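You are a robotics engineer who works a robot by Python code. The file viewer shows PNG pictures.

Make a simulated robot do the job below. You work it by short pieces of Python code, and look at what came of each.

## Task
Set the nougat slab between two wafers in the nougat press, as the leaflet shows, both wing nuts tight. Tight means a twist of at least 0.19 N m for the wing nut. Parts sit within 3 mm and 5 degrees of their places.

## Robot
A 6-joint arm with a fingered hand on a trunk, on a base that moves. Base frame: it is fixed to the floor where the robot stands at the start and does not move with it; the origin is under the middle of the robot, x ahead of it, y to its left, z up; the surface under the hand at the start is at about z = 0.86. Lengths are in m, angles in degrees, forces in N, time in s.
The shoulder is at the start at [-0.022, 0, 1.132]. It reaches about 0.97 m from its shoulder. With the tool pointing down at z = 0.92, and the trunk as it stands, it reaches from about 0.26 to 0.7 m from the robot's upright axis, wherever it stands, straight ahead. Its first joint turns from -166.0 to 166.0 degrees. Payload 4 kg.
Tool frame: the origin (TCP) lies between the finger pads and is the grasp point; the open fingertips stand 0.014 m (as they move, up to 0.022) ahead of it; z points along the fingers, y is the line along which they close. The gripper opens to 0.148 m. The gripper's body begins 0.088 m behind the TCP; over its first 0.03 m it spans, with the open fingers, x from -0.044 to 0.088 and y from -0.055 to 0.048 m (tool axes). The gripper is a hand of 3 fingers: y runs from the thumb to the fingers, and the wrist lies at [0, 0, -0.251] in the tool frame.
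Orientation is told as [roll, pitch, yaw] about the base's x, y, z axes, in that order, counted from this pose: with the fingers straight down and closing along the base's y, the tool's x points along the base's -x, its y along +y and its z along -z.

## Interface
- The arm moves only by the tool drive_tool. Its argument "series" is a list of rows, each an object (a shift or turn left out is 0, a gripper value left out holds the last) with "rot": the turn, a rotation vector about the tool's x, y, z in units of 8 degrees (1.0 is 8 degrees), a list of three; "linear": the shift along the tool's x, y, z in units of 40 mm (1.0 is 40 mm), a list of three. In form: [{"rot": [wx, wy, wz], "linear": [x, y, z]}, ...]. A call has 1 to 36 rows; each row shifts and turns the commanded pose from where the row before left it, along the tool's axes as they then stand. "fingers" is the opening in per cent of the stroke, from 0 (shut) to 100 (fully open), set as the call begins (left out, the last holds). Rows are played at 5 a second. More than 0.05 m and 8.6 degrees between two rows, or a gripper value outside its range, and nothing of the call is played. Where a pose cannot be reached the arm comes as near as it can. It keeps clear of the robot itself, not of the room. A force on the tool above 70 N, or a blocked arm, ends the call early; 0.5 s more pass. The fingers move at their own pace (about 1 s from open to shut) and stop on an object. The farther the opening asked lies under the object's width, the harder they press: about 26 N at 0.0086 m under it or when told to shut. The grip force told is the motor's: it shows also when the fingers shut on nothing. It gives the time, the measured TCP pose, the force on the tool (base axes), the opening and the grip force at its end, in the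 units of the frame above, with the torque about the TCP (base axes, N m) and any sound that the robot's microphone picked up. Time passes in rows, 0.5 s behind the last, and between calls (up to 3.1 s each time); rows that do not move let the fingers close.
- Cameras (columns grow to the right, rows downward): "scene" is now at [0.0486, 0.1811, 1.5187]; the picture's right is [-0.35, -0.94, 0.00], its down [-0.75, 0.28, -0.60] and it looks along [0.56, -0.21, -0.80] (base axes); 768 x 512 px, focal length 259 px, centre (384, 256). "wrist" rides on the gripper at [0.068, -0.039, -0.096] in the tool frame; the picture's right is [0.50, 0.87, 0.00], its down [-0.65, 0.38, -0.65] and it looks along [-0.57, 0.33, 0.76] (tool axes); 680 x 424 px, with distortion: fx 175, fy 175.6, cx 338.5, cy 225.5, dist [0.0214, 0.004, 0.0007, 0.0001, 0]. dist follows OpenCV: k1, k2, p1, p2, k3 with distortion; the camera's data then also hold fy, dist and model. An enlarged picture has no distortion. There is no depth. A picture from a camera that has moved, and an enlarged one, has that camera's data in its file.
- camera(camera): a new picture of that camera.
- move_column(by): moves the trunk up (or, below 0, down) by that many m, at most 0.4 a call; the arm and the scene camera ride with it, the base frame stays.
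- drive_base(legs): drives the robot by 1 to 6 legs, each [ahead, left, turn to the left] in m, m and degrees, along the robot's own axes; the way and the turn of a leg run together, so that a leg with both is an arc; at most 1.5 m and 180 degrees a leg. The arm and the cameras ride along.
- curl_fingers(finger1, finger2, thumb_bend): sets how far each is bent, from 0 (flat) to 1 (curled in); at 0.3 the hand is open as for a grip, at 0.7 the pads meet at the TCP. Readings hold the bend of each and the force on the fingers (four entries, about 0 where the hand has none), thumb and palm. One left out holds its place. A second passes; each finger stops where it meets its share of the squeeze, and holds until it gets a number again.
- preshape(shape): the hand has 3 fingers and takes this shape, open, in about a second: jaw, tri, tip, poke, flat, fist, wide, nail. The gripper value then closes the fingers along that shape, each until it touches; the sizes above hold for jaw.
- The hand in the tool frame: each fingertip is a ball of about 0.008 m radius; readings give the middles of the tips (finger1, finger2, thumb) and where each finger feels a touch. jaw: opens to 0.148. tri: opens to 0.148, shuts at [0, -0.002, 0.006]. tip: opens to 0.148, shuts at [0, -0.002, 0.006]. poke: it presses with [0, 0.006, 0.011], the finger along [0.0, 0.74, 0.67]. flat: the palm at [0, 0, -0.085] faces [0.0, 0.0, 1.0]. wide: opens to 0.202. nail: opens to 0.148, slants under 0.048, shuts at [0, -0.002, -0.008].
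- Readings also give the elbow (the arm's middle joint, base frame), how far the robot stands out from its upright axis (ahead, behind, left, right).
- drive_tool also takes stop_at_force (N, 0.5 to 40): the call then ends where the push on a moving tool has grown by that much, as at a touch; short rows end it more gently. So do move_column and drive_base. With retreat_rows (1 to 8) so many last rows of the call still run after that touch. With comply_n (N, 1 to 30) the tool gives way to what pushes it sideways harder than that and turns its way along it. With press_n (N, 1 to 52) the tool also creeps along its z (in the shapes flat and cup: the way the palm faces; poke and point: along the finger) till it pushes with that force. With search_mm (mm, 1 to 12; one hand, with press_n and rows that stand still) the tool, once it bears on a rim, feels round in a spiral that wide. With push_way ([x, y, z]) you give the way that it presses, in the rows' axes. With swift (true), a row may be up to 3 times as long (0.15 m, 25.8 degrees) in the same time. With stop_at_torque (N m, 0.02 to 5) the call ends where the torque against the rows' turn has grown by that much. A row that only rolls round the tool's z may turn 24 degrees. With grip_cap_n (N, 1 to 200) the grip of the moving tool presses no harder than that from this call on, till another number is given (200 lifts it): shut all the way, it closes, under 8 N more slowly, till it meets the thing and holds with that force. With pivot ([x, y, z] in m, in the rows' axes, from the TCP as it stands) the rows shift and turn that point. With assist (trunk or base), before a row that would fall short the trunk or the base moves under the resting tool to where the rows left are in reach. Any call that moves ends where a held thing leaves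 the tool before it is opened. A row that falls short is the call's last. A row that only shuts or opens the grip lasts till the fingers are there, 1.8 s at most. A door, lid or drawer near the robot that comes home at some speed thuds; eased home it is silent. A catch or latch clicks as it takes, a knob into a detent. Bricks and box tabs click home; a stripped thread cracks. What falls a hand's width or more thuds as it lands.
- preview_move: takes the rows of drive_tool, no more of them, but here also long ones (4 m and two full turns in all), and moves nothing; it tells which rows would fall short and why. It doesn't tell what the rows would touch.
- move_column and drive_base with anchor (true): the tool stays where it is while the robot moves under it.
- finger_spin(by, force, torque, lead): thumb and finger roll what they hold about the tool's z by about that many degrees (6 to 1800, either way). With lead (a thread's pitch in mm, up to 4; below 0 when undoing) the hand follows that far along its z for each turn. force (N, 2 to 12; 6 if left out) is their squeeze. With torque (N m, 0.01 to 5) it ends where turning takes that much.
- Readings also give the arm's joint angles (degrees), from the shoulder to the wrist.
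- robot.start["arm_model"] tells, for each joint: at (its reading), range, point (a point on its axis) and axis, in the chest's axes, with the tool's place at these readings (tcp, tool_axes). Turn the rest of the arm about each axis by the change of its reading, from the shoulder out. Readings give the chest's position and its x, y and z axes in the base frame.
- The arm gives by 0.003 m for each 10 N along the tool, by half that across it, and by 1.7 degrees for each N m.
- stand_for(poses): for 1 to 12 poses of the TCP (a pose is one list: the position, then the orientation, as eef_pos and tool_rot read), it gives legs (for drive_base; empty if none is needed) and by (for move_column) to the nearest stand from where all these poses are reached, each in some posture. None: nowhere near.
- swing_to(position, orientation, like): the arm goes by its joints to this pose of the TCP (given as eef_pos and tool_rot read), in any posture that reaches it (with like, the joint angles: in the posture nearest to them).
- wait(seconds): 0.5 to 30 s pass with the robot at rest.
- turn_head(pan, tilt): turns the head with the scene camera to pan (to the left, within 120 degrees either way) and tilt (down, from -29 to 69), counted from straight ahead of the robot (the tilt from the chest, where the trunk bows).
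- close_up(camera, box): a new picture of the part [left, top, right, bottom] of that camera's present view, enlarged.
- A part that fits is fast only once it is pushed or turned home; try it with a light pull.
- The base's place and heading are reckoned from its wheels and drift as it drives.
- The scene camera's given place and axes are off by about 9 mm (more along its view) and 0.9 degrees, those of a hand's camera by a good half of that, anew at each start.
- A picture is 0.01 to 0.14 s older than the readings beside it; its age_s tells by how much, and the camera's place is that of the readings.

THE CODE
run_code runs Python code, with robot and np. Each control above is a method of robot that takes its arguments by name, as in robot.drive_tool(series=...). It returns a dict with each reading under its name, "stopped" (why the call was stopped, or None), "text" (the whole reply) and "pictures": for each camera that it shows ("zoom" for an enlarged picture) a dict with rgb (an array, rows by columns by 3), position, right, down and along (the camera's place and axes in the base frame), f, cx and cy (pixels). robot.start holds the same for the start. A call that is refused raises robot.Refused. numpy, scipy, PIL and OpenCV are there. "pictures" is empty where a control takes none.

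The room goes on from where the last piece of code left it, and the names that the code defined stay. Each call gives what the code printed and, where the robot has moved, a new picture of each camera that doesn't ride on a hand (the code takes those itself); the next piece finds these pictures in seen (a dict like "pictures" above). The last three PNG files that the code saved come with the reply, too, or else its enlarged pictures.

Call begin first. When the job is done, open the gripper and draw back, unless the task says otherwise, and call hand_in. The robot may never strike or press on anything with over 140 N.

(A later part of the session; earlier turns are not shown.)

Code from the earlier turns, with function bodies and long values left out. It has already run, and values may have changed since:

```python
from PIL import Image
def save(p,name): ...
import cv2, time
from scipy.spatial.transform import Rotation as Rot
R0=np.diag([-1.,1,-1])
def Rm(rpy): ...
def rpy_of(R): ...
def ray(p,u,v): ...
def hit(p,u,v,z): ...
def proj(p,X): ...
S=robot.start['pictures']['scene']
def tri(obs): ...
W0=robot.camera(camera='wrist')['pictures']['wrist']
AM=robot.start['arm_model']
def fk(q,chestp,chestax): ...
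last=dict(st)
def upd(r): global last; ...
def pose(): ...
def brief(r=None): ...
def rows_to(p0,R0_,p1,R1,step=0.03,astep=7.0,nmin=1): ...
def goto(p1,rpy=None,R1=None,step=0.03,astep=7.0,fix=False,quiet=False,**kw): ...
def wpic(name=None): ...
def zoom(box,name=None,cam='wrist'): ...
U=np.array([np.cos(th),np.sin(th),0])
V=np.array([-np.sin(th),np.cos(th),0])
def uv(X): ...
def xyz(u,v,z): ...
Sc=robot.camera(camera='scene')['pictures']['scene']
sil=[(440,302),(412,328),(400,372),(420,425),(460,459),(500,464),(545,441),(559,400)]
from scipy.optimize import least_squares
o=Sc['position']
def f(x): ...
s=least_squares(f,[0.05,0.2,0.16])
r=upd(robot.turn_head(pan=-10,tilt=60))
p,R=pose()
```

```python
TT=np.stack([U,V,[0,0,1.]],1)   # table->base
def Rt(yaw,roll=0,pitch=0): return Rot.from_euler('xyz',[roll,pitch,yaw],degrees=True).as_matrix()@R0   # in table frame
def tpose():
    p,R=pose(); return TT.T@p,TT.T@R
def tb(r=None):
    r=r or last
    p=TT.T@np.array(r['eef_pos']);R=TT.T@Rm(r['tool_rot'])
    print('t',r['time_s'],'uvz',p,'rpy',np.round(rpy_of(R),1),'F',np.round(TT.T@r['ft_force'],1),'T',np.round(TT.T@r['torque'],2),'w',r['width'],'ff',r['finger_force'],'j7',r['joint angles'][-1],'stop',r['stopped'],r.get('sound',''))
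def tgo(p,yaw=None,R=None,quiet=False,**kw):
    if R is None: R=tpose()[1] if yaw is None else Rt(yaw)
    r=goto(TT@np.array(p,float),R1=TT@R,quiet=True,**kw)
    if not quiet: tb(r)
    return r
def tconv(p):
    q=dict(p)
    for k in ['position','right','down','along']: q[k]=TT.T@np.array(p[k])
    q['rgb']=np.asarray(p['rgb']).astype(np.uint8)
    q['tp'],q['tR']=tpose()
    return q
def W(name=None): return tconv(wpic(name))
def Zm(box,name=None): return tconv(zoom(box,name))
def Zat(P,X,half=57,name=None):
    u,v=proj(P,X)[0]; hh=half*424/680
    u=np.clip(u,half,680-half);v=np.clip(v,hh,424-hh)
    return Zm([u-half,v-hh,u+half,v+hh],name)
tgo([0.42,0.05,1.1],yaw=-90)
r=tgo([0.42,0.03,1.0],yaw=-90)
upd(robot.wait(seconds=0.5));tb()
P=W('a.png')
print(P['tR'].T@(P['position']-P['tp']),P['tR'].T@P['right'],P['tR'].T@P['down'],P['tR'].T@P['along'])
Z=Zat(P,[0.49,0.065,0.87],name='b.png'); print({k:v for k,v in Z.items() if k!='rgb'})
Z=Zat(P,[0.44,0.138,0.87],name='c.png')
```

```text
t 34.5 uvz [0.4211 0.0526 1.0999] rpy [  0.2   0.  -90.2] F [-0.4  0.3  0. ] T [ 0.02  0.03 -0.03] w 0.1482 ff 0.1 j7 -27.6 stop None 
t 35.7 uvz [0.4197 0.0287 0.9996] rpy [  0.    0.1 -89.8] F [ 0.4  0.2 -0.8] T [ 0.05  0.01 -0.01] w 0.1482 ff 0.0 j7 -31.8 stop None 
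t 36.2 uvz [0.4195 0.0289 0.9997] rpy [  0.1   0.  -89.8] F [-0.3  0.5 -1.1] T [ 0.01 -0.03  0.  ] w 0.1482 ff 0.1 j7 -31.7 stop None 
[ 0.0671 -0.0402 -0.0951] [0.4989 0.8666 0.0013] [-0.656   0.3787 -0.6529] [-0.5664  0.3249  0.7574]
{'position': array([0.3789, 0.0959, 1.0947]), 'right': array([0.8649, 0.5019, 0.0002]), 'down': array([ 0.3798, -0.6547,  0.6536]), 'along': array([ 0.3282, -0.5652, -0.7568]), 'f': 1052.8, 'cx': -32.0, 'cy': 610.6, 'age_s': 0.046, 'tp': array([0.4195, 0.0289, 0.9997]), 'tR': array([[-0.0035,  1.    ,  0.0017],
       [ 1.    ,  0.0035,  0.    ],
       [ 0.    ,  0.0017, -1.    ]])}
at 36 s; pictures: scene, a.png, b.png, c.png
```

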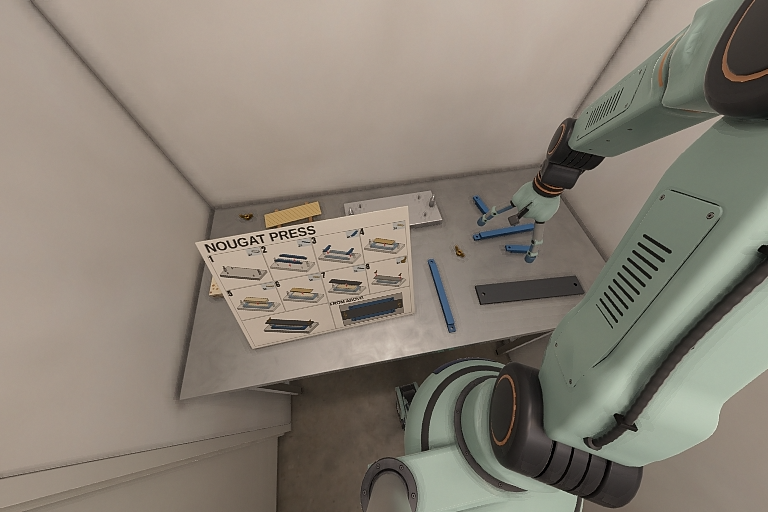

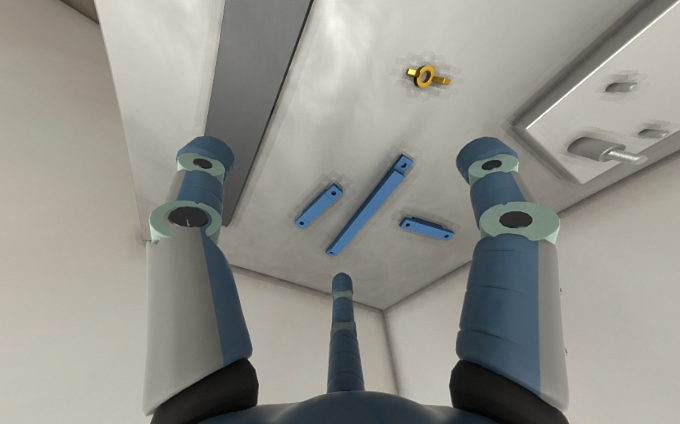

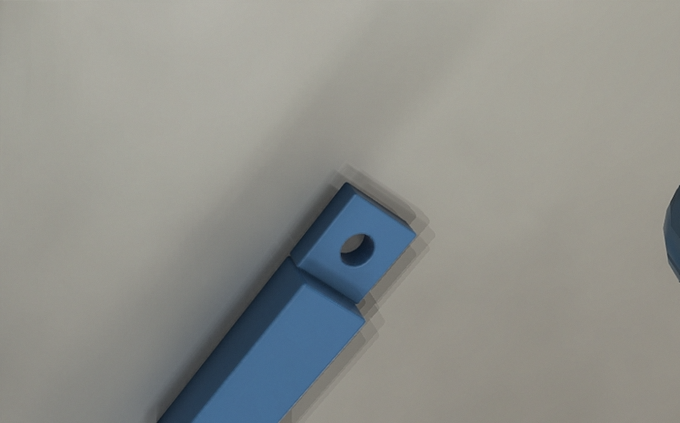

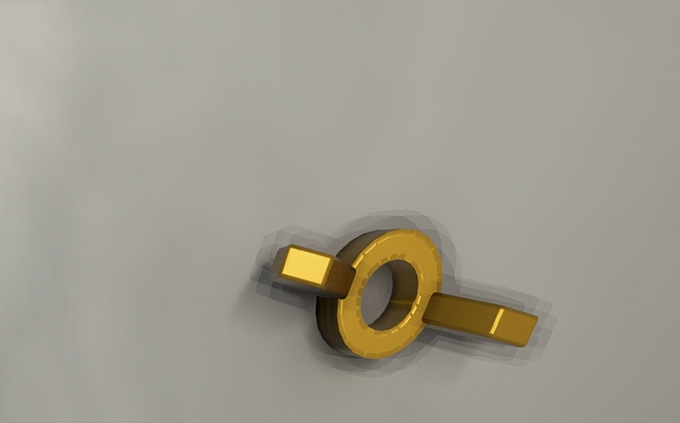

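```python
feat=dict(L2a=[0.488,0.065,0.87],L2b=[0.497,-0.137,0.87],S1a=[0.560,-0.002,0.878],S1b=[0.635,0.013,0.878],S2a=[0.432,-0.012,0.878],S2b=[0.417,-0.088,0.878],Pa=[0.305,0.11,0.872],Pb=[0.289,-0.15,0.872],L1a=[0.429,0.229,0.87],L1b=[0.23,0.232,0.87])
views=[]
def grab():
    upd(robot.wait(seconds=0.6))
    P=W(); zs={}
    for n,X in feat.items():
        d=np.array(X)-P['position']
        if d@P['along']<0.03: continue
        u,v=proj(P,X)[0]
        if 30<u<650 and 20<v<400: zs[n]=Zat(P,X)
    views.append((P,zs)); print(len(views),list(zs),P['tR'].T@(P['position']-P['tp']))
grab()
for p,yaw in [([0.45,0.06,0.96],-60),([0.40,0.0,0.97],0),([0.46,-0.08,0.98],45),([0.5,0.05,0.97],-130),([0.52,0.02,0.98],-180),([0.50,-0.03,0.97],-225),([0.42,0.10,0.97],-200),([0.36,0.10,0.96],-120)]:
    r=tgo(p,yaw=yaw)
    if r['stopped']: break
    grab()
```

```text
1 ['L2a', 'L2b', 'S1a', 'S1b', 'S2a', 'S2b', 'Pb'] [ 0.0672 -0.0402 -0.0951]
t 38.1 uvz [0.4492 0.061  0.9595] rpy [ -0.4   0.2 -59.9] F [ 0.1 -0.   0.4] T [ 0.01 -0.    0.01] w 0.1482 ff 0.1 j7 -55.1 stop None 
2 ['L2a', 'L2b', 'S1a', 'S1b', 'S2a', 'S2b', 'Pb'] [ 0.0677 -0.0402 -0.0958]
t 40.9 uvz [ 0.4003 -0.0014  0.9705] rpy [0.4 0.  0.2] F [-0.  -0.4 -0.4] T [ 0.04 -0.05  0.  ] w 0.1482 ff 0.1 j7 -127.9 stop None 
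3 ['L2a', 'L2b', 'S1a', 'S1b', 'S2a', 'S2b', 'Pa', 'L1a', 'L1b'] [ 0.068  -0.0396 -0.0954]
t 43.5 uvz [ 0.4608 -0.0795  0.9812] rpy [-0.6  0.9 44.6] F [-0.5  0.9  0. ] T [ 0.04 -0.01 -0.02] w 0.1482 ff 0.1 j7 -172.7 stop None 
4 ['L2a', 'L2b', 'S1a', 'S1b', 'S2a', 'S2b', 'Pa', 'L1a', 'L1b'] [ 0.069  -0.0407 -0.0956]
t 49.6 uvz [0.4989 0.0496 0.9714] rpy [   0.1    0.8 -129.5] F [-0.6 -1.1  0. ] T [-0.03 -0.04  0.02] w 0.1482 ff 0.0 j7 14.3 stop None 
5 ['L2a', 'L2b', 'S1a', 'S1b', 'S2a', 'S2b', 'Pa', 'Pb'] [ 0.0664 -0.0394 -0.096 ]
t 52.2 uvz [0.5203 0.0175 0.9781] rpy [ -0.4   0.  179.6] F [ 0.4  0.2 -0.1] T [ 0.    0.01 -0.02] w 0.1482 ff 0.2 j7 63.8 stop None 
6 ['L2a', 'L2b', 'S1a', 'S1b', 'S2a', 'S2b', 'Pa', 'Pb', 'L1a', 'L1b'] [ 0.067  -0.0408 -0.0959]
t 54.6 uvz [ 0.4973 -0.0277  0.9722] rpy [  0.1  -0.1 134.6] F [ 0.2  0.3 -1.1] T [ 0.   -0.03 -0.02] w 0.1482 ff 0.1 j7 103.3 stop None 
7 ['L2a', 'L2b', 'S1a', 'S2a', 'S2b', 'Pa', 'Pb', 'L1a', 'L1b'] [ 0.0682 -0.0394 -0.096 ]
t 56.6 uvz [0.4198 0.1005 0.9692] rpy [  0.2   0.1 160.5] F [0.  0.1 0.2] T [-0.03 -0.01  0.02] w 0.1482 ff 0.1 j7 88.7 stop None 
8 ['L2a', 'L2b', 'S2a', 'S2b', 'Pa', 'Pb', 'L1a', 'L1b'] [ 0.068  -0.0391 -0.0967]
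t 60.0 uvz [0.3599 0.0986 0.962 ] rpy [   0.3    0.1 -120. ] F [-0.5  1.   0.4] T [0.01 0.   0.01] w 0.1482 ff 0.1 j7 3.3 stop None 
9 ['L2a', 'L2b', 'S1a', 'S1b', 'S2a', 'S2b', 'Pa', 'Pb'] [ 0.0679 -0.0387 -0.0954]
at 61 s; pictures: scene, 161_zoom.png, 162_zoom.png, 163_zoom.png
```

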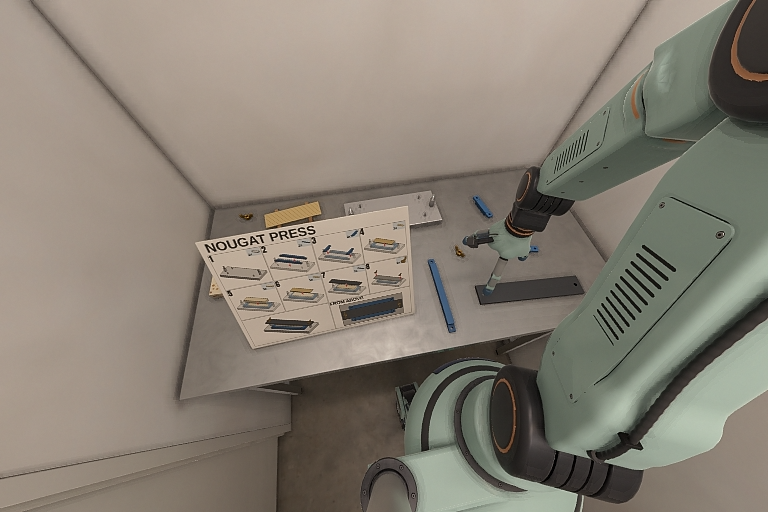

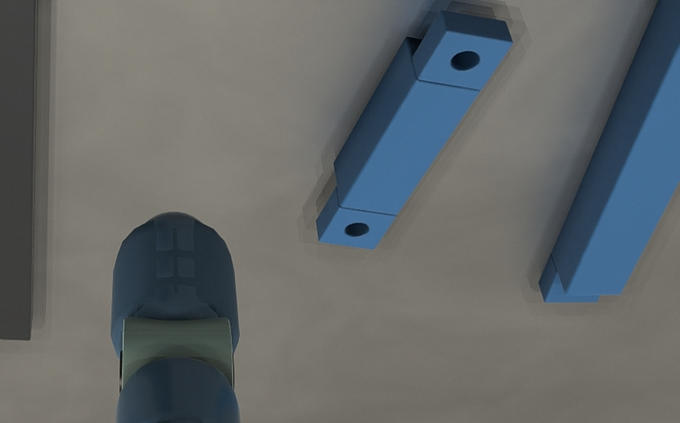

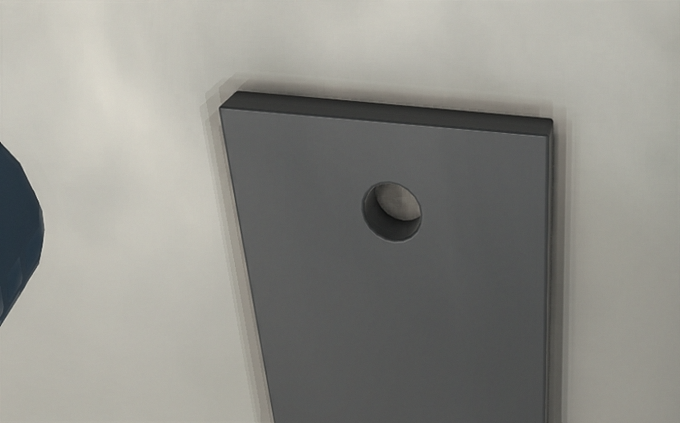

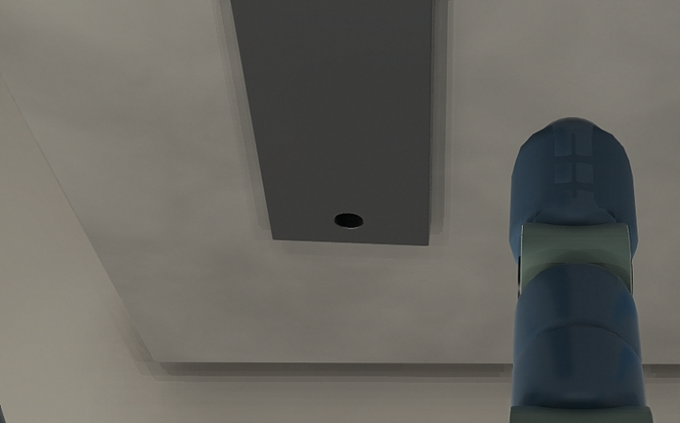

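```python
from scipy import ndimage as ndi
def ortho(P,c,half=(0.02,0.02),res=0.0002,ax=None):
    # image: right = -v , up = +u  (as seen from the robot), or given axes (right, down)
    ex,ey=(np.array([0,-1.,0]),np.array([-1.,0,0])) if ax is None else ax
    nx=int(round(half[0]/res));ny=int(round(half[1]/res))
    gx,gy=np.meshgrid(np.arange(-nx,nx+1)*res,np.arange(-ny,ny+1)*res)
    X=np.array(c)+gx[...,None]*ex+gy[...,None]*ey
    px=proj(P,X.reshape(-1,3)).reshape(gx.shape+(2,)).astype(np.float32)
    behind=((X-P['position'])@P['along'])<0.005
    px[behind]=-100
    im=cv2.remap(P['rgb'],px[...,0]-0.5,px[...,1]-0.5,cv2.INTER_CUBIC)
    return im,X
def sheet(ims,ncol,name,labels=None):
    h=max(i.shape[0] for i in ims);w=max(i.shape[1] for i in ims);nr=(len(ims)+ncol-1)//ncol
    out=np.zeros((nr*(h+2),ncol*(w+2),3),np.uint8)
    for k,i in enumerate(ims):
        i=np.ascontiguousarray(i)
        if labels: cv2.putText(i,labels[k],(2,12),cv2.FONT_HERSHEY_SIMPLEX,0.4,(255,0,0),1)
        y,x=(k//ncol)*(h+2),(k%ncol)*(w+2);out[y:y+i.shape[0],x:x+i.shape[1]]=i
    Image.fromarray(out).save(name)
def find_hole(P,c,r0,half=0.016,res=0.0002):
    im,X=ortho(P,c,(half,half),res)
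    f=ndi.gaussian_filter(im.astype(float),(1,1,0))
    gx=ndi.sobel(f,1)/8;gy=ndi.sobel(f,0)/8
    g=np.sqrt((gx**2+gy**2).sum(2)); gs=np.minimum(g,4.0)
    best=None
    for r in np.array(r0)/res*np.array([0.94,1,1.06]):
        k=np.zeros((int(2*r+7),)*2);cc=(k.shape[0]-1)/2
        yy,xx=np.indices(k.shape);d=np.hypot(xx-cc,yy-cc);k=np.exp(-((d-r)/0.8)**2);k/=k.sum()
        s=cv2.filter2D(gs,-1,k,borderType=cv2.BORDER_CONSTANT);i=np.unravel_index(s.argmax(),s.shape)
        if best is None or s[i]>best[0]: best=(s[i],i[1],i[0],r)
    _,x,y,r=best
    for it in range(2):
        an=np.linspace(0,2*np.pi,72,endpoint=False);rr=r+np.arange(-3,3.01,0.25)
        xs=x+np.cos(an)[:,None]*rr;ys=y+np.sin(an)[:,None]*rr
        gv=ndi.map_coordinates(g,[ys,xs],order=3);j=gv.argmax(1)
        pts=np.stack([xs[np.arange(72),j],ys[np.arange(72),j]],1)
        s=least_squares(lambda q:np.hypot(pts[:,0]-q[0],pts[:,1]-q[1])-q[2],[x,y,r],loss='soft_l1',f_scale=0.5);x,y,r=s.x
    rms=np.sqrt(np.mean(s.fun**2))
    C=np.array([ndi.map_coordinates(X[...,k],[[y],[x]],order=1)[0] for k in range(3)])
    v=im.copy();cv2.circle(v,(int(x*16),int(y*16)),int(r*16),(255,255,0),1,cv2.LINE_AA,4)
    return C,r*res,rms,best[0],v
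obs=[];ims=[];labs=[]
for i,(P,zs) in enumerate(views):
    for n,Z in zs.items():
        C,r,rms,sc,v=find_hole(Z,feat[n],0.0052 if n[0]=='P' else 0.0036)
        obs.append((i,n,Z,C,r,rms,sc));ims.append(v);labs.append('%d %s %.1f %.1f'%(len(obs)-1,n,rms,sc))
sheet(ims,10,'a.png',labs)
```

```text
at 61 s; pictures: a.png
```

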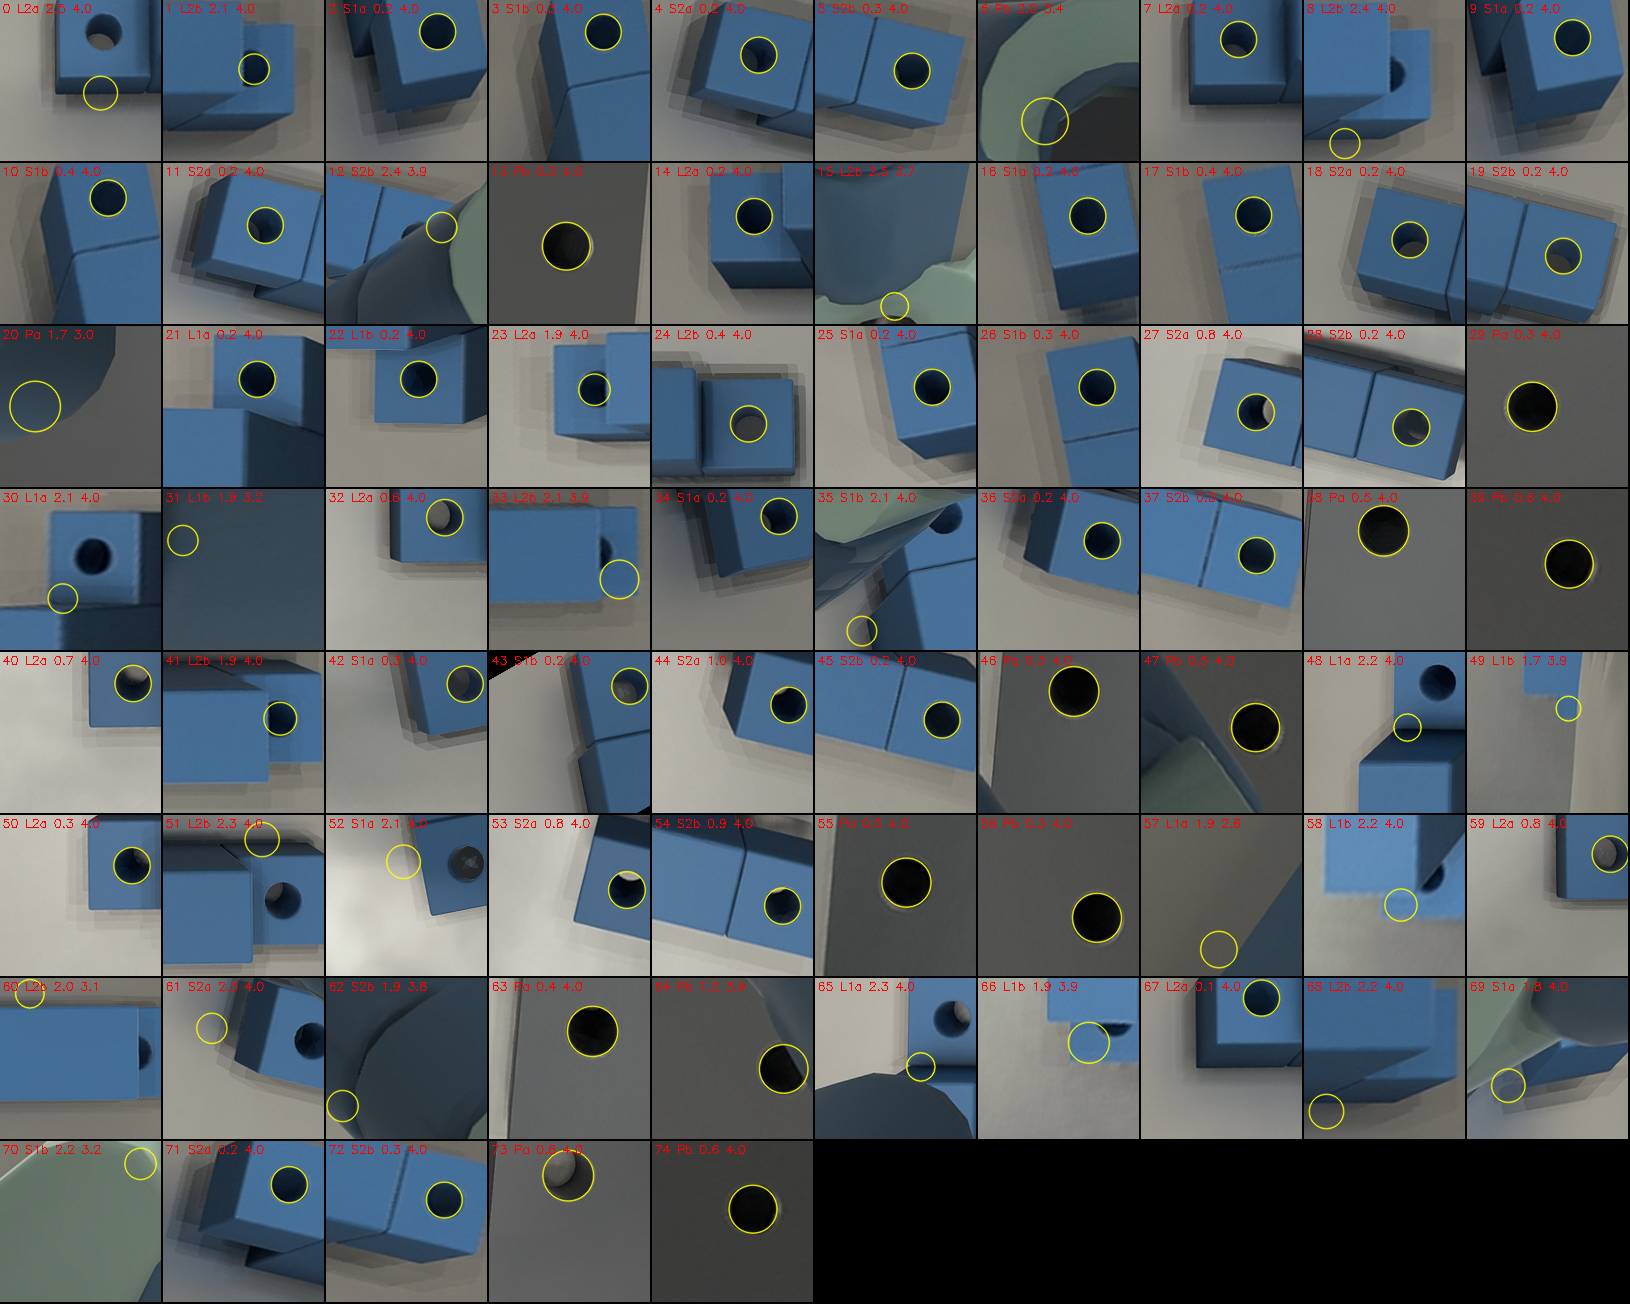

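```python
good=[(i,n,Z,proj(Z,C)[0]) for i,n,Z,C,r,rms,sc in obs if rms<1.05]
names=sorted(set(n for _,n,_,_ in good if sum(1 for g in good if g[1]==n)>=2))
good=[g for g in good if g[1] in names]
Rc=np.mean([P['tR'].T@np.stack([P['right'],P['down'],P['along']],1) for P,_ in views],0)
Rc=Rot.from_matrix(Rc).as_matrix(); tc=np.mean([P['tR'].T@(P['position']-P['tp']) for P,_ in views],0)
print(Rc,tc)
def toolpose_cam(P):
    C=np.stack([P['right'],P['down'],P['along']],1);C=Rot.from_matrix(C).as_matrix()
    R=C@Rc.T; return P['position']-R@tc,R
def corr(P,x,mode='cam'):
    if mode=='cam': p,R=toolpose_cam(P)
    elif mode=='tcp': p,R=P['tp'],P['tR']
    else:
        p,R=toolpose_cam(P); p=(p+P['tp'])/2
    q=dict(P);C=R@Rot.from_rotvec(x[:3]).as_matrix()@Rc
    q['position']=p+R@(tc+x[3:6]);q['right'],q['down'],q['along']=C.T
    return q
for mode in ['cam','tcp','mix']:
    def res(x):
        out=[]
        for i,n,Z,px in good:
            q=corr(Z,x,mode);k=6+3*names.index(n);X=x[k:k+3]
            out+=list((proj(q,X)[0]-px)/Z['f']*((X-q['position'])@q['along'])*1000)
        return np.r_[out,x[5]*100]
    s=least_squares(res,np.r_[np.zeros(6),np.concatenate([feat[n] for n in names])],x_scale=0.001)
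    print(mode,'rms mm',np.sqrt(np.mean(s.fun**2)),np.degrees(s.x[:3]),s.x[3:6]*1000)
    print({n:s.x[6+3*k:9+3*k] for k,n in enumerate(names)})
    if mode=='cam': scam=s
    e=s.fun[:-1].reshape(-1,2)
    for i in range(len(views)):
        m=[k for k,g in enumerate(good) if g[0]==i]; print('  ',i,e[m].mean(0).round(2),e[m].std(0).round(2))
```

```text
[[ 0.5005 -0.6552 -0.5658]
 [ 0.8657  0.379   0.3269]
 [ 0.0003 -0.6535  0.757 ]] [ 0.0677 -0.0398 -0.0958]
cam rms mm 0.37952011835021054 [ 0.0966  0.0244 -0.1761] [-3.4311 -2.6153  1.8655]
{'L2a': array([0.4945, 0.0574, 0.87  ]), 'Pa': array([0.3105, 0.1091, 0.8721]), 'Pb': array([ 0.2889, -0.1529,  0.8716]), 'S1a': array([ 0.5664, -0.0103,  0.8775]), 'S1b': array([0.6407, 0.0044, 0.8776]), 'S2a': array([ 0.4347, -0.0199,  0.8777]), 'S2b': array([ 0.4171, -0.0936,  0.8776])}
   0 [0.57 0.52] [0.07 0.11]
   1 [-0.31  0.23] [0.09 0.13]
   2 [ 0.21 -0.21] [0.17 0.11]
   3 [ 0.12 -0.21] [0.22 0.21]
   4 [ 0.19 -0.27] [0.09 0.08]
   5 [-0.44  0.55] [0.29 0.28]
   6 [ 0.12 -0.6 ] [0.15 0.12]
   7 [-0.29 -0.27] [0.04 0.1 ]
   8 [-0.08  0.03] [0.05 0.2 ]
tcp rms mm 0.6751860656418773 [ 0.0827 -0.2176 -0.4742] [-2.6637 -3.5413  7.193 ]
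{'L2a': array([0.4946, 0.0582, 0.864 ]), 'Pa': array([0.3101, 0.1093, 0.867 ]), 'Pb': array([ 0.2894, -0.1534,  0.8673]), 'S1a': array([ 0.5671, -0.0094,  0.8724]), 'S1b': array([0.6411, 0.0058, 0.8729]), 'S2a': array([ 0.435 , -0.0198,  0.8726]), 'S2b': array([ 0.4178, -0.0935,  0.873 ])}
   0 [-0.12  0.33] [0.23 0.1 ]
   1 [0.34 0.66] [0.17 0.13]
   2 [0.08 0.01] [0.07 0.23]
   3 [ 0.05 -0.71] [0.09 0.15]
   4 [ 0.41 -0.07] [0.07 0.3 ]
   5 [-1.66  0.36] [0.47 0.42]
   6 [ 0.96 -0.44] [0.23 0.19]
   7 [0.66 0.32] [0.27 0.08]
   8 [ 0.25 -0.34] [0.28 0.23]
mix rms mm 0.4709151085806734 [ 0.1096 -0.0537 -0.3206] [-3.1401 -3.0043  5.0959]
{'L2a': array([0.4946, 0.0577, 0.8664]), 'Pa': array([0.3101, 0.1092, 0.8686]), 'Pb': array([ 0.289 , -0.1535,  0.8683]), 'S1a': array([ 0.5668, -0.0099,  0.8743]), 'S1b': array([0.6409, 0.005 , 0.8746]), 'S2a': array([ 0.4349, -0.0199,  0.8744]), 'S2b': array([ 0.4174, -0.0937,  0.8744])}
   0 [0.38 0.5 ] [0.1  0.07]
   1 [-0.11  0.33] [0.1  0.11]
   2 [ 0.34 -0.15] [0.16 0.03]
   3 [-0.01 -0.53] [0.12 0.16]
   4 [0.29 0.01] [0.1  0.13]
   5 [-1.04  0.44] [0.39 0.27]
   6 [ 0.43 -0.65] [0.08 0.05]
   7 [0.  0.1] [0.07 0.16]
   8 [ 0.15 -0.08] [0.09 0.17]
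at 61 s; pictures: none, as the robot has not moved
```

```python
CAL=scam.x[:6].copy()
HOLE={n:scam.x[6+3*k:9+3*k].copy() for k,n in enumerate(names)}
def W(name=None): return corr(tconv(wpic(name)),CAL) if False else mk(wpic(name))
def mk(p):
    q=tconv(p); q['cp'],q['cR']=toolpose_cam(q); return corr(q,CAL)
def Zm(box,name=None): return mk(zoom(box,name))
Sn=tconv(robot.camera(camera='scene')['pictures']['scene']); St=tconv(S)
print('topR',tri([(Sn,408,207),(St,347,193),(tconv(W0),437,368)]))
print('topL',tri([(Sn,195,242),(St,171,187)]))
print('botR',tri([(Sn,415,314),(St,349,303)]),'botL',tri([(Sn,252,348),(St,201,296)]))
LEAF=np.array([[0.285,0.305,0.862],[0.435,0.312,1.135],[0.425,0.745,1.135],[0.27,0.74,0.862]])
aa,bb=np.meshgrid(np.linspace(0,1,30),np.linspace(0,1,45))
LP=((1-bb[...,None])*((1-aa[...,None])*LEAF[0]+aa[...,None]*LEAF[1])+bb[...,None]*((1-aa[...,None])*LEAF[3]+aa[...,None]*LEAF[2])).reshape(-1,3)
def fkT(q):
    T=np.eye(4);pts=[]
    for i in range(7):
        a=np.array(AM['axis'][i]);p=np.array(AM['point'][i])
        pts.append((T@np.r_[p,1])[:3])
        if np.linalg.norm(a)<0.5: continue
        R=Rot.from_rotvec(a/np.linalg.norm(a)*np.radians(q[i]-AM['at'][i])).as_matrix()
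        D=np.eye(4);D[:3,:3]=R;D[:3,3]=p-R@p;T=T@D
    pts.append((T@np.r_[AM['tcp'],1])[:3])
    C=np.array(last['chest axes']).T
    return (np.array(pts)@C.T+np.array(last['chest position']))@TT, TT.T@C@T[:3,:3]@np.array(AM['tool_axes']).T
def ik(p,R,q0=None):
    q0=np.array(last['joint angles'] if q0 is None else q0,float)
    def f(q):
        pts,Rq=fkT(q);return np.r_[(pts[-1]-p)*1000,np.degrees(Rot.from_matrix(Rq@R.T).as_rotvec())*5,q[2]]
    s=least_squares(f,q0);return s.x,np.abs(s.fun).max()
def clear(q):
    pts,R=fkT(q);out={}
    def seg(a,b): 
        t=np.clip((LP-a)@(b-a)/((b-a)@(b-a)),0,1);return np.linalg.norm(LP-a-t[:,None]*(b-a),axis=1).min()
    out['upper']=seg(pts[1],pts[3])-0.08;out['fore']=min(seg(pts[3],pts[5]),seg(pts[4],pts[5]))-0.06
    out['wrist']=seg(pts[5],pts[7]-R[:,2]*0.09)-0.06
    out['cam']=np.linalg.norm(LP-(pts[7]+R@[0.075,-0.043,-0.105]),axis=1).min()-0.035
    out['fing']=seg(pts[7],pts[7]-R[:,2]*0.09)-0.07
    return {k:round(float(v),3) for k,v in out.items()}
def check(p,yaw=None,R=None,q0=None):
    q,e=ik(np.array(p,float),Rt(yaw) if R is None else R,q0);print(p,yaw,'q',q.round(0),'err %.1f'%e,clear(q));return q
print(fkT(last['joint angles'])[0][-1],tpose()[0])
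for p,y in [([0.626,0.31,0.89],-90),([0.665,0.31,0.89],-90),([0.626,0.41,0.89],0),([0.626,0.44,0.92],-90),([0.626,0.31,1.0],-90),([0.33,0.23,0.875],0),([0.33,0.23,0.875],-180)]: check(p,y)
```

```text
topR (array([0.4347, 0.3145, 1.1311]), [array([ 0. , -1.3]), array([-0.1, -1.5]), array([ 1. , -2.8])])
topL (array([0.4223, 0.7358, 1.1262]), [array([-0.7,  1.9]), array([ 1. , -1.2])])
botR (array([0.2831, 0.3104, 0.8706]), [array([-0.1,  0.5]), array([ 0.2, -0.4])]) botL (array([0.2741, 0.7358, 0.8596]), [array([-0.9,  2. ]), array([ 1.4, -1.3])])
[0.3598 0.0986 0.9615] [0.36   0.0984 0.9619]
[0.626, 0.31, 0.89] -90 q [-8. 49.  0. 83. -1. 44.  8.] err 0.0 {'upper': 0.157, 'fore': 0.068, 'wrist': 0.131, 'cam': 0.164, 'fing': 0.172}
[0.665, 0.31, 0.89] -90 q [-8. 54. -0. 71. -1. 50.  8.] err 0.0 {'upper': 0.127, 'fore': 0.074, 'wrist': 0.17, 'cam': 0.198, 'fing': 0.206}
[0.626, 0.41, 0.89] 0 q [-17.  52.   0.  77.  -2.  47. -72.] err 0.0 {'upper': 0.141, 'fore': 0.062, 'wrist': 0.133, 'cam': 0.135, 'fing': 0.174}
[0.626, 0.44, 0.92] -90 q [-20.  50.   0.  74.  -2.  52.  21.] err 0.0 {'upper': 0.152, 'fore': 0.077, 'wrist': 0.134, 'cam': 0.152, 'fing': 0.16}
[0.626, 0.31, 1.0] -90 q [-8. 39. -0. 81. -1. 56.  8.] err 0.0 {'upper': 0.209, 'fore': 0.133, 'wrist': 0.131, 'cam': 0.118, 'fing': 0.126}
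[0.33, 0.23, 0.875] 0 q [ -0.  27.  -0. 145.  -0.   4. -90.] err 0.0 {'upper': 0.264, 'fore': 0.059, 'wrist': 0.018, 'cam': 0.111, 'fing': 0.007}
[0.33, 0.23, 0.875] -180 q [ -0.  27.  -0. 145.  -0.   4.  89.] err 0.0 {'upper': 0.264, 'fore': 0.059, 'wrist': 0.018, 'cam': 0.025, 'fing': 0.007}
at 61 s; pictures: none, as the robot has not moved
```

```python
pins=dict(pRN=[0.5885,0.205,0.895],pRF=[0.665,0.206,0.895],pLN=[0.587,0.405,0.895],pLF=[0.663,0.406,0.895],sR=[0.627,0.175,0.915],sL=[0.625,0.437,0.915])
pviews=[]
def grabp(feat,store,half=57):
    upd(robot.wait(seconds=0.6))
    P=W(); zs={}
    for n,X in feat.items():
        d=np.array(X)-P['position']
        if d@P['along']<0.03: continue
        u,v=proj(P,X)[0]
        if 30<u<650 and 20<v<400: zs[n]=Zat(P,X,half)
    store.append((P,zs)); print(len(store),list(zs))
    return P,zs
tgo([0.50,0.08,1.02],yaw=-90)
tgo([0.60,0.15,1.02],yaw=0)
tgo([0.60,0.22,0.98],yaw=0); P,zs=grabp(pins,pviews); save(P,'a.png')
tgo([0.62,0.33,0.98],yaw=-90); P,zs=grabp(pins,pviews); save(P,'b.png')
print(clear(last['joint angles']))
```

```text
t 62.2 uvz [0.4997 0.0833 1.0183] rpy [ -0.4   0.4 -89.8] F [ 0.2 -0.4  0.3] T [0.   0.04 0.  ] w 0.1482 ff 0.1 j7 -20.4 stop None 
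t 65.2 uvz [0.5997 0.1464 1.0206] rpy [-0.4 -0.1 -0.2] F [-0.6  0.1  0.3] T [-0.02  0.01 -0.04] w 0.1482 ff 0.1 j7 -98.7 stop None 
t 66.3 uvz [0.6002 0.2221 0.9799] rpy [ 0.  -0.1 -0.3] F [-0.2  0.2  0.3] T [ 0.01 -0.03  0.  ] w 0.1482 ff 0.1 j7 -90.9 stop None 
1 ['pRN', 'pRF', 'pLN', 'pLF', 'sR', 'sL']
t 69.8 uvz [0.6198 0.3284 0.98  ] rpy [ -0.2  -0.2 -89.7] F [-0.2 -0.3 -0.6] T [-0.    0.01  0.01] w 0.1482 ff 0.1 j7 9.8 stop None 
2 ['pRN', 'pRF', 'pLN', 'pLF', 'sR', 'sL']
{'upper': 0.203, 'fore': 0.118, 'wrist': 0.125, 'cam': 0.117, 'fing': 0.126}
at 70 s; pictures: scene, a.png, b.png
```

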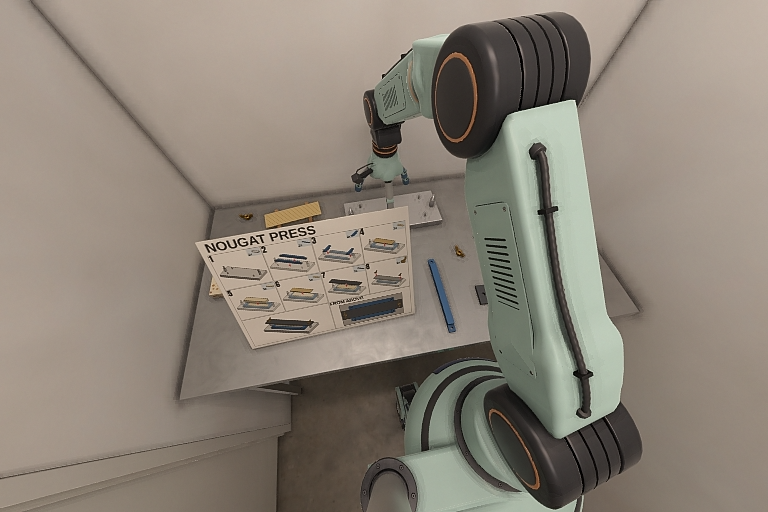

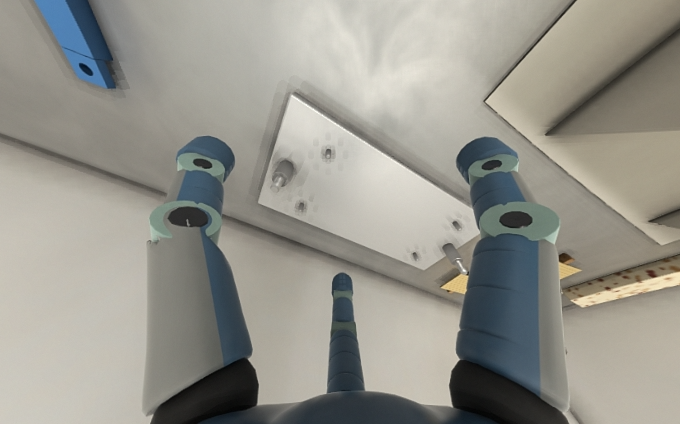

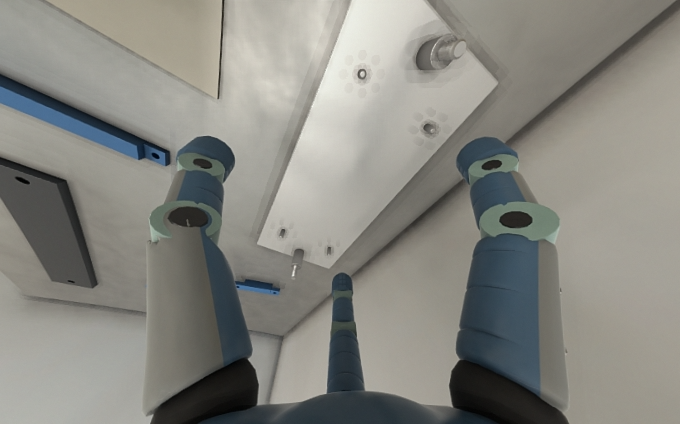

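```python
tgo([0.63,0.22,0.97],yaw=-100); P,zs=grabp(pins,pviews)
tgo([0.61,0.22,0.97],yaw=-200); P,zs=grabp(pins,pviews)
tgo([0.61,0.38,0.97],yaw=-190); P,zs=grabp(pins,pviews)
tgo([0.60,0.40,0.98],yaw=-20); P,zs=grabp(pins,pviews)
ims=[];labs=[]
for n in pins:
    for i,(P,zs) in enumerate(pviews):
        if n in zs: im,_=ortho(zs[n],pins[n],(0.02,0.02),0.0002)
        else: im=np.zeros((201,201,3),np.uint8)
        ims.append(im);labs.append('%s %d'%(n,i))
sheet(ims,len(pviews),'a.png',labs)
```

```text
t 71.6 uvz [0.6308 0.2192 0.97  ] rpy [  -0.3    0.4 -100.1] F [-0.1  0.6  0.2] T [ 0.02  0.01 -0.03] w 0.1482 ff 0.1 j7 8.1 stop None 
3 ['pRN', 'pRF', 'sR']
t 75.6 uvz [0.6096 0.2215 0.9697] rpy [  0.2   0.4 159.6] F [ 0.8 -0.2  1.2] T [ 0.01 -0.   -0.01] w 0.1482 ff 0.0 j7 109.4 stop None 
4 ['pRN', 'pRF', 'pLN', 'pLF', 'sR']
t 77.8 uvz [0.6103 0.3811 0.9689] rpy [  0.2  -0.1 169.9] F [0.4 0.3 0.9] T [ 0.   -0.03 -0.03] w 0.1482 ff 0.1 j7 115.7 stop None 
5 ['pRN', 'pRF', 'pLN', 'pLF', 'sR', 'sL']
t 83.8 uvz [0.5989 0.398  0.9795] rpy [  0.1   0.  -20. ] F [ 0.4 -0.3 -0.5] T [-0.02  0.01  0.  ] w 0.1482 ff 0.0 j7 -52.6 stop None 
6 ['pRN', 'pRF', 'pLN', 'pLF', 'sR', 'sL']
at 84 s; pictures: scene, a.png
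```

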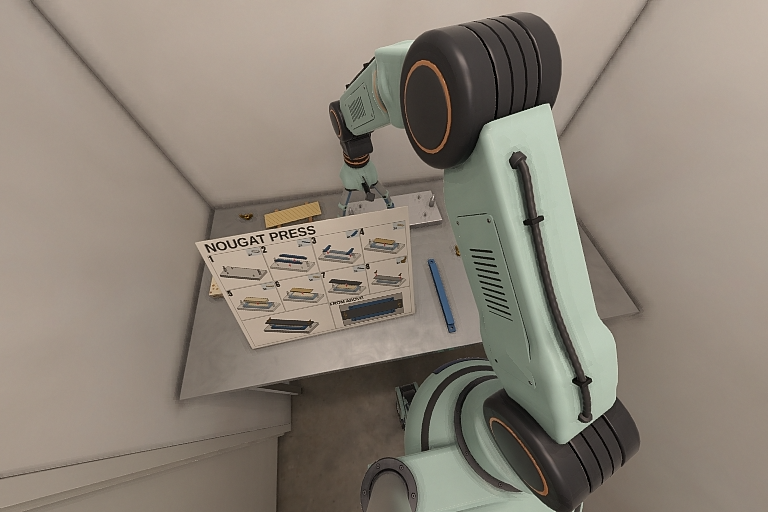

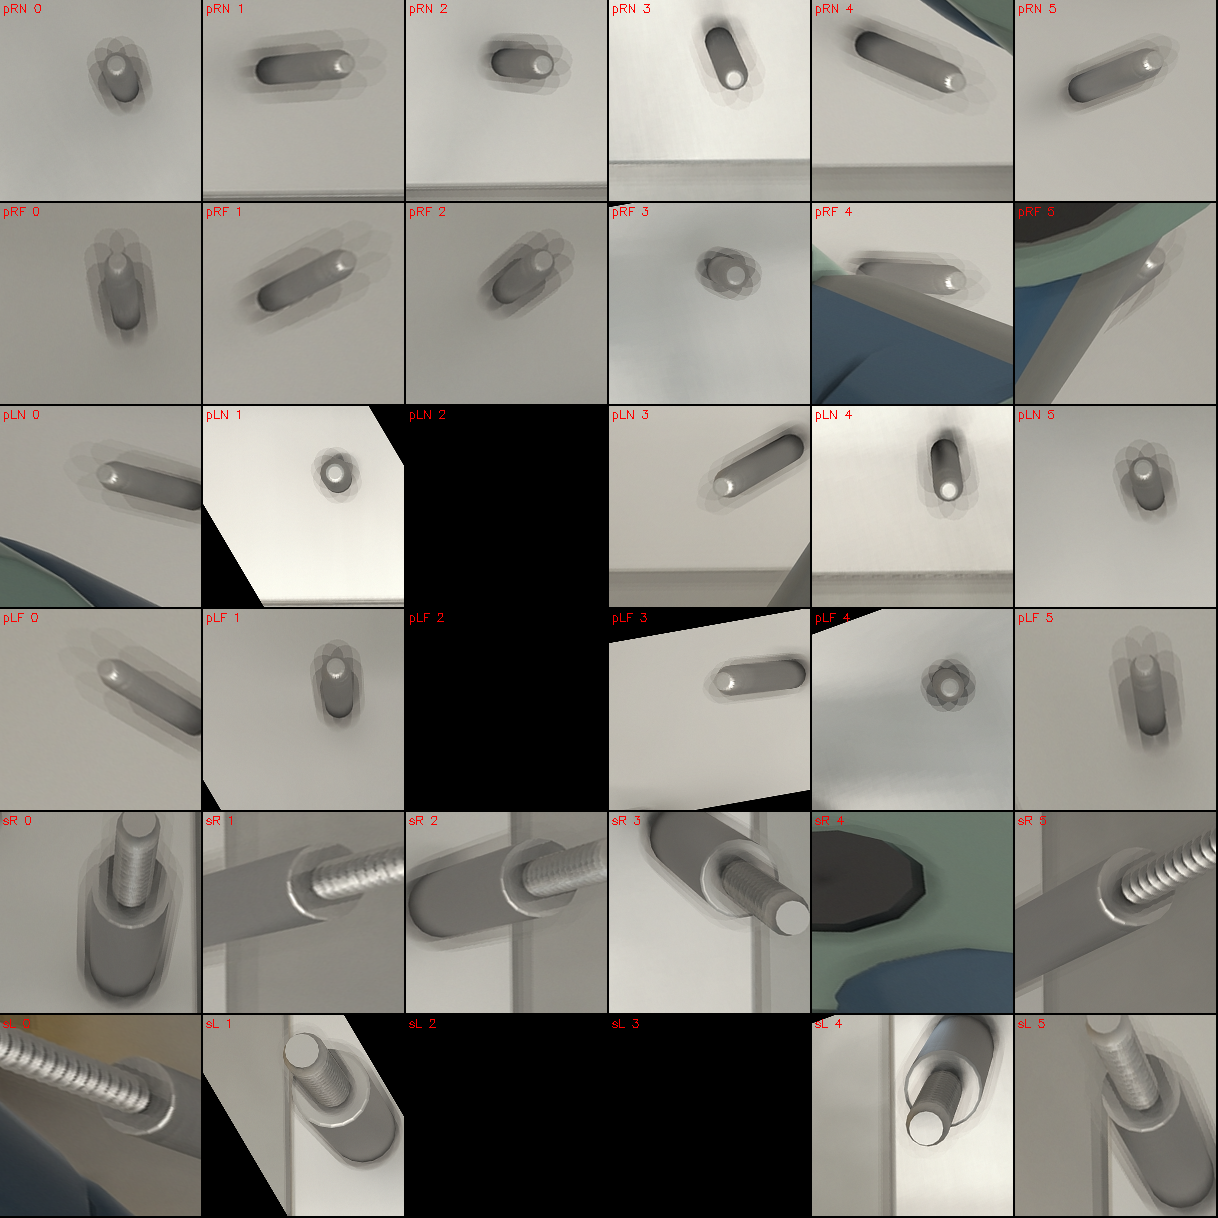

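```python
def tri_o(n,picks,store=pviews,F=pins,res=0.0002,c0=100):
    ob=[]
    for i,(x,y) in picks.items():
        X=np.array(F[n])+np.array([-(y-c0)*res,-(x-c0)*res,0]);Z=store[i][1][n];ob.append((Z,*proj(Z,X)[0]))
    X,e=tri(ob)
    err=[np.round((hit(*o,X[2])-X)[:2]*1000,1) for o in ob]
    return X,err
PIN={}
for n,pk in dict(pRN={0:(116,64),1:(143,63),2:(137,65),3:(126,80),4:(144,82),5:(138,60)},pRF={0:(117,57),1:(143,57),2:(137,58),3:(127,72),4:(145,79)},pLN={0:(105,67),1:(132,67),3:(113,81),4:(136,85),5:(128,62)},pLF={0:(106,59),1:(133,58),3:(115,73),4:(137,78),5:(129,54)}).items():
    PIN[n],e=tri_o(n,pk);print(n,PIN[n],e)
print('foot',tri_o('pRN',{0:(125,88),1:(67,70),2:(100,63),3:(110,41),4:(57,45),5:(67,89)}))
print('sR top',tri_o('sR',{0:(139,10),3:(183,106)}));print('sL top',tri_o('sL',{1:(99,35),4:(113,113)}))
print('sR sh',tri_o('sR',{0:(130,78),1:(122,70),2:(133,66),3:(130,66),5:(122,75)}));print('sL sh',tri_o('sL',{0:(133,80),1:(123,74),4:(131,72),5:(127,78)}))
print(PIN['pLN']-PIN['pRN'],PIN['pLF']-PIN['pRF'],PIN['pRF']-PIN['pRN'],PIN['pLF']-PIN['pLN'])
print(np.linalg.norm(HOLE['S1a']-HOLE['S1b']),np.linalg.norm(HOLE['S2a']-HOLE['S2b']),np.linalg.norm(HOLE['Pa']-HOLE['Pb']))
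print([(n,round(r*1000,2)) for i,n,Z,C,r,rms,sc in obs if rms<0.5])
```

```text
pRN [0.5949 0.201  0.8991] [array([-0.6,  0.3]), array([ 0.6, -0. ]), array([ 0.7, -1.1]), array([-0.2, -0.2]), array([-0.6,  0.5]), array([-0.1,  0.7])]
pRF [0.6707 0.2019 0.8994] [array([-0.5,  0.2]), array([0.5, 0.4]), array([ 0.9, -0.9]), array([ 0.3, -0.3]), array([-1.1,  0.8])]
pLN [0.5928 0.3985 0.8993] [array([-0.6,  0.1]), array([ 0.5, -0.1]), array([ 0.5, -0.3]), array([-0.4, -0.4]), array([0.1, 0.4])]
pLF [0.6684 0.3992 0.8995] [array([-0.6, -0. ]), array([ 0.7, -0. ]), array([ 0.5, -0.6]), array([-0.6, -0.3]), array([0.1, 0.5])]
foot (array([0.5949, 0.2008, 0.8843]), [array([-0.7,  0.4]), array([ 0.6, -0. ]), array([ 0.7, -1.1]), array([ 0. , -0.1]), array([-0.6,  0.3]), array([-0.2,  0.6])])
sR top (array([0.6328, 0.1683, 0.9329]), [array([-0.2,  0.3]), array([ 0.1, -0.3])])
sL top (array([0.6304, 0.4311, 0.935 ]), [array([-0. ,  0.2]), array([ 0. , -0.2])])
sR sh (array([0.6333, 0.1683, 0.9135]), [array([-1. ,  0.6]), array([0.2, 0.2]), array([ 0.8, -1.2]), array([-0., -0.]), array([-0.3,  0.3])])
sL sh (array([0.6301, 0.4318, 0.9141]), [array([-0.5, -0. ]), array([0.4, 0.8]), array([ 0.2, -0.9]), array([-0.1,  0. ])])
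[-0.0022  0.1975  0.0002] [-0.0023  0.1974  0.    ] [0.0757 0.0009 0.0003] [0.0756 0.0007 0.0001]
0.07570088220286446 0.07575943581635446 0.262816018223681
[('S1a', np.float64(3.61)), ('S1b', np.float64(3.59)), ('S2a', np.float64(3.61)), ('S2b', np.float64(3.58)), ('L2a', np.float64(3.61)), ('S1a', np.float64(3.61)), ('S1b', np.float64(3.62)), ('S2a', np.float64(3.6)), ('Pb', np.float64(4.79)), ('L2a', np.float64(3.61)), ('S1a', np.float64(3.61)), ('S1b', np.float64(3.59)), ('S2a', np.float64(3.6)), ('S2b', np.float64(3.57)), ('L1a', np.float64(3.6)), ('L1b', np.float64(3.62)), ('L2b', np.float64(3.61)), ('S1a', np.float64(3.61)), ('S1b', np.float64(3.6)), ('S2b', np.float64(3.7)), ('Pa', np.float64(4.93)), ('S1a', np.float64(3.6)), ('S2a', np.float64(3.63)), ('S2b', np.float64(3.61)), ('Pa', np.float64(5.04)), ('S1a', np.float64(3.62)), ('S1b', np.float64(3.6)), ('S2b', np.float64(3.61)), ('Pa', np.float64(4.98)), ('Pb', np.float64(4.82)), ('L2a', np.float64(3.64)), ('Pa', np.float64(4.92)), ('Pb', np.float64(4.91)), ('Pa', np.float64(5.03)), ('L2a', np.float64(3.62)), ('S2a', np.float64(3.62)), ('S2b', np.float64(3.59))]
at 84 s; pictures: none, as the robot has not moved
```

```python
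PC=np.mean(list(PIN.values()),0); PA=np.degrees(np.arctan2(0.00225,0.19745)); print(PC,PA)
tgo([0.60,0.16,1.02],yaw=-60)
tgo([0.52,0.10,1.0],yaw=-90)
ZR=[{'rot':[0,0,0],'linear':[0,0,0]}]
def grip(f,n=4,**kw): return upd(robot.drive_tool(series=ZR*n,fingers=f,**kw))
ims=[]
for sh in ['jaw','tip','nail']:
    r=upd(robot.preshape(shape=sh))
    for f in [60,45,35,25,15,8,0]:
        r=grip(f);print(sh,f,r['width'],r['bend'],r['fingertips'],r['finger_force'])
        if f in (25,0): ims.append(W()['rgb'])
sheet(ims,2,'a.png')
```

```text
[0.6317 0.3001 0.8993] 0.6528737621335579
t 86.7 uvz [0.6007 0.1606 1.0221] rpy [  0.    0.  -59.7] F [-0.1 -0.2 -1.3] T [-0.03 -0.01  0.01] w 0.1482 ff 0.0 j7 -38.3 stop None 
t 88.1 uvz [0.52   0.099  0.9973] rpy [  0.3   0.2 -90.1] F [0.  0.2 0.5] T [-0.01 -0.04  0.  ] w 0.1482 ff 0.2 j7 -17.2 stop None 
jaw 60 0.0891 [0.46, 0.46, 0.46] [[0.0448, 0.0262, 0.0059], [-0.0449, 0.0258, 0.005], [-0.0001, -0.0514, 0.0063]] 0.0
jaw 45 0.0657 [0.52, 0.52, 0.52] [[0.0347, 0.0196, 0.0062], [-0.0353, 0.0203, 0.0064], [-0.0004, -0.041, 0.0061]] 0.1
jaw 35 0.0511 [0.56, 0.56, 0.57] [[0.0294, 0.0168, 0.0052], [-0.0291, 0.0163, 0.0061], [0.0003, -0.0342, 0.0065]] 0.1
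jaw 25 0.0371 [0.6, 0.6, 0.6] [[0.0234, 0.0122, 0.0057], [-0.0231, 0.0128, 0.0055], [-0.0001, -0.0263, 0.0066]] 0.1
jaw 15 0.0221 [0.64, 0.64, 0.64] [[0.0162, 0.009, 0.006], [-0.0165, 0.0086, 0.0062], [0.0004, -0.0195, 0.0062]] 0.1
jaw 8 0.0122 [0.68, 0.68, 0.67] [[0.011, 0.0065, 0.0049], [-0.0115, 0.0068, 0.0049], [-0.0003, -0.0138, 0.0053]] 0.2
jaw 0 0.0002 [0.71, 0.71, 0.7] [[0.0052, 0.0042, 0.0061], [-0.0051, 0.0038, 0.0066], [-0.0006, -0.0047, 0.0051]] 26.2
tip 60 0.0895 [0.46, 0.46, 0.46] [[0.0451, 0.0265, 0.0065], [-0.045, 0.0258, 0.0062], [0.0006, -0.0537, 0.0057]] 0.1
tip 45 0.0666 [0.52, 0.52, 0.52] [[0.0359, 0.0209, 0.0065], [-0.0352, 0.0205, 0.0064], [-0.0005, -0.0409, 0.0066]] 0.1
tip 35 0.0521 [0.56, 0.57, 0.56] [[0.0288, 0.0169, 0.0055], [-0.0282, 0.0171, 0.0055], [-0.0007, -0.0336, 0.0058]] 0.1
tip 25 0.0372 [0.6, 0.6, 0.6] [[0.0231, 0.0125, 0.0059], [-0.0228, 0.0127, 0.0062], [0.0003, -0.0261, 0.0062]] 0.1
tip 15 0.0211 [0.64, 0.64, 0.64] [[0.0175, 0.0094, 0.0052], [-0.0161, 0.0093, 0.0067], [0.0006, -0.0183, 0.0057]] 0.2
tip 8 0.0125 [0.67, 0.67, 0.66] [[0.0119, 0.0068, 0.0059], [-0.0115, 0.0067, 0.0067], [-0.0004, -0.0132, 0.0058]] 0.2
tip 0 0.0001 [0.71, 0.71, 0.7] [[0.0052, 0.0033, 0.0059], [-0.0048, 0.0033, 0.0062], [0.0001, -0.0061, 0.005]] 26.1
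nail 60 0.088 [0.46, 0.46, 0.46] [[0.0453, 0.0261, 0.0053], [-0.045, 0.0266, 0.0057], [-0.0006, -0.0515, 0.0057]] 0.0
nail 45 0.0665 [0.53, 0.53, 0.48] [[0.0363, 0.0207, 0.0029], [-0.0357, 0.0214, 0.002], [-0.0003, -0.0406, 0.0032]] 0.0
nail 35 0.0515 [0.59, 0.59, 0.48] [[0.0288, 0.0163, -0.006], [-0.0292, 0.017, -0.0054], [0.0, -0.0338, -0.0062]] 0.2
nail 25 0.038 [0.64, 0.64, 0.53] [[0.0224, 0.0129, -0.0077], [-0.0234, 0.0131, -0.008], [0.0002, -0.0265, -0.0079]] 0.0
nail 15 0.0208 [0.7, 0.7, 0.57] [[0.0158, 0.0095, -0.0078], [-0.0162, 0.0101, -0.0081], [0.0002, -0.019, -0.008]] 0.0
nail 8 0.0109 [0.72, 0.72, 0.6] [[0.0124, 0.0062, -0.0078], [-0.012, 0.0071, -0.0076], [-0.0002, -0.0137, -0.0082]] 0.1
nail 0 0.0 [0.75, 0.75, 0.83] [[0.0049, 0.0042, -0.0081], [-0.0045, 0.0037, -0.0079], [0.0004, -0.0044, -0.008]] 26.3
at 125 s; pictures: scene, a.png
```

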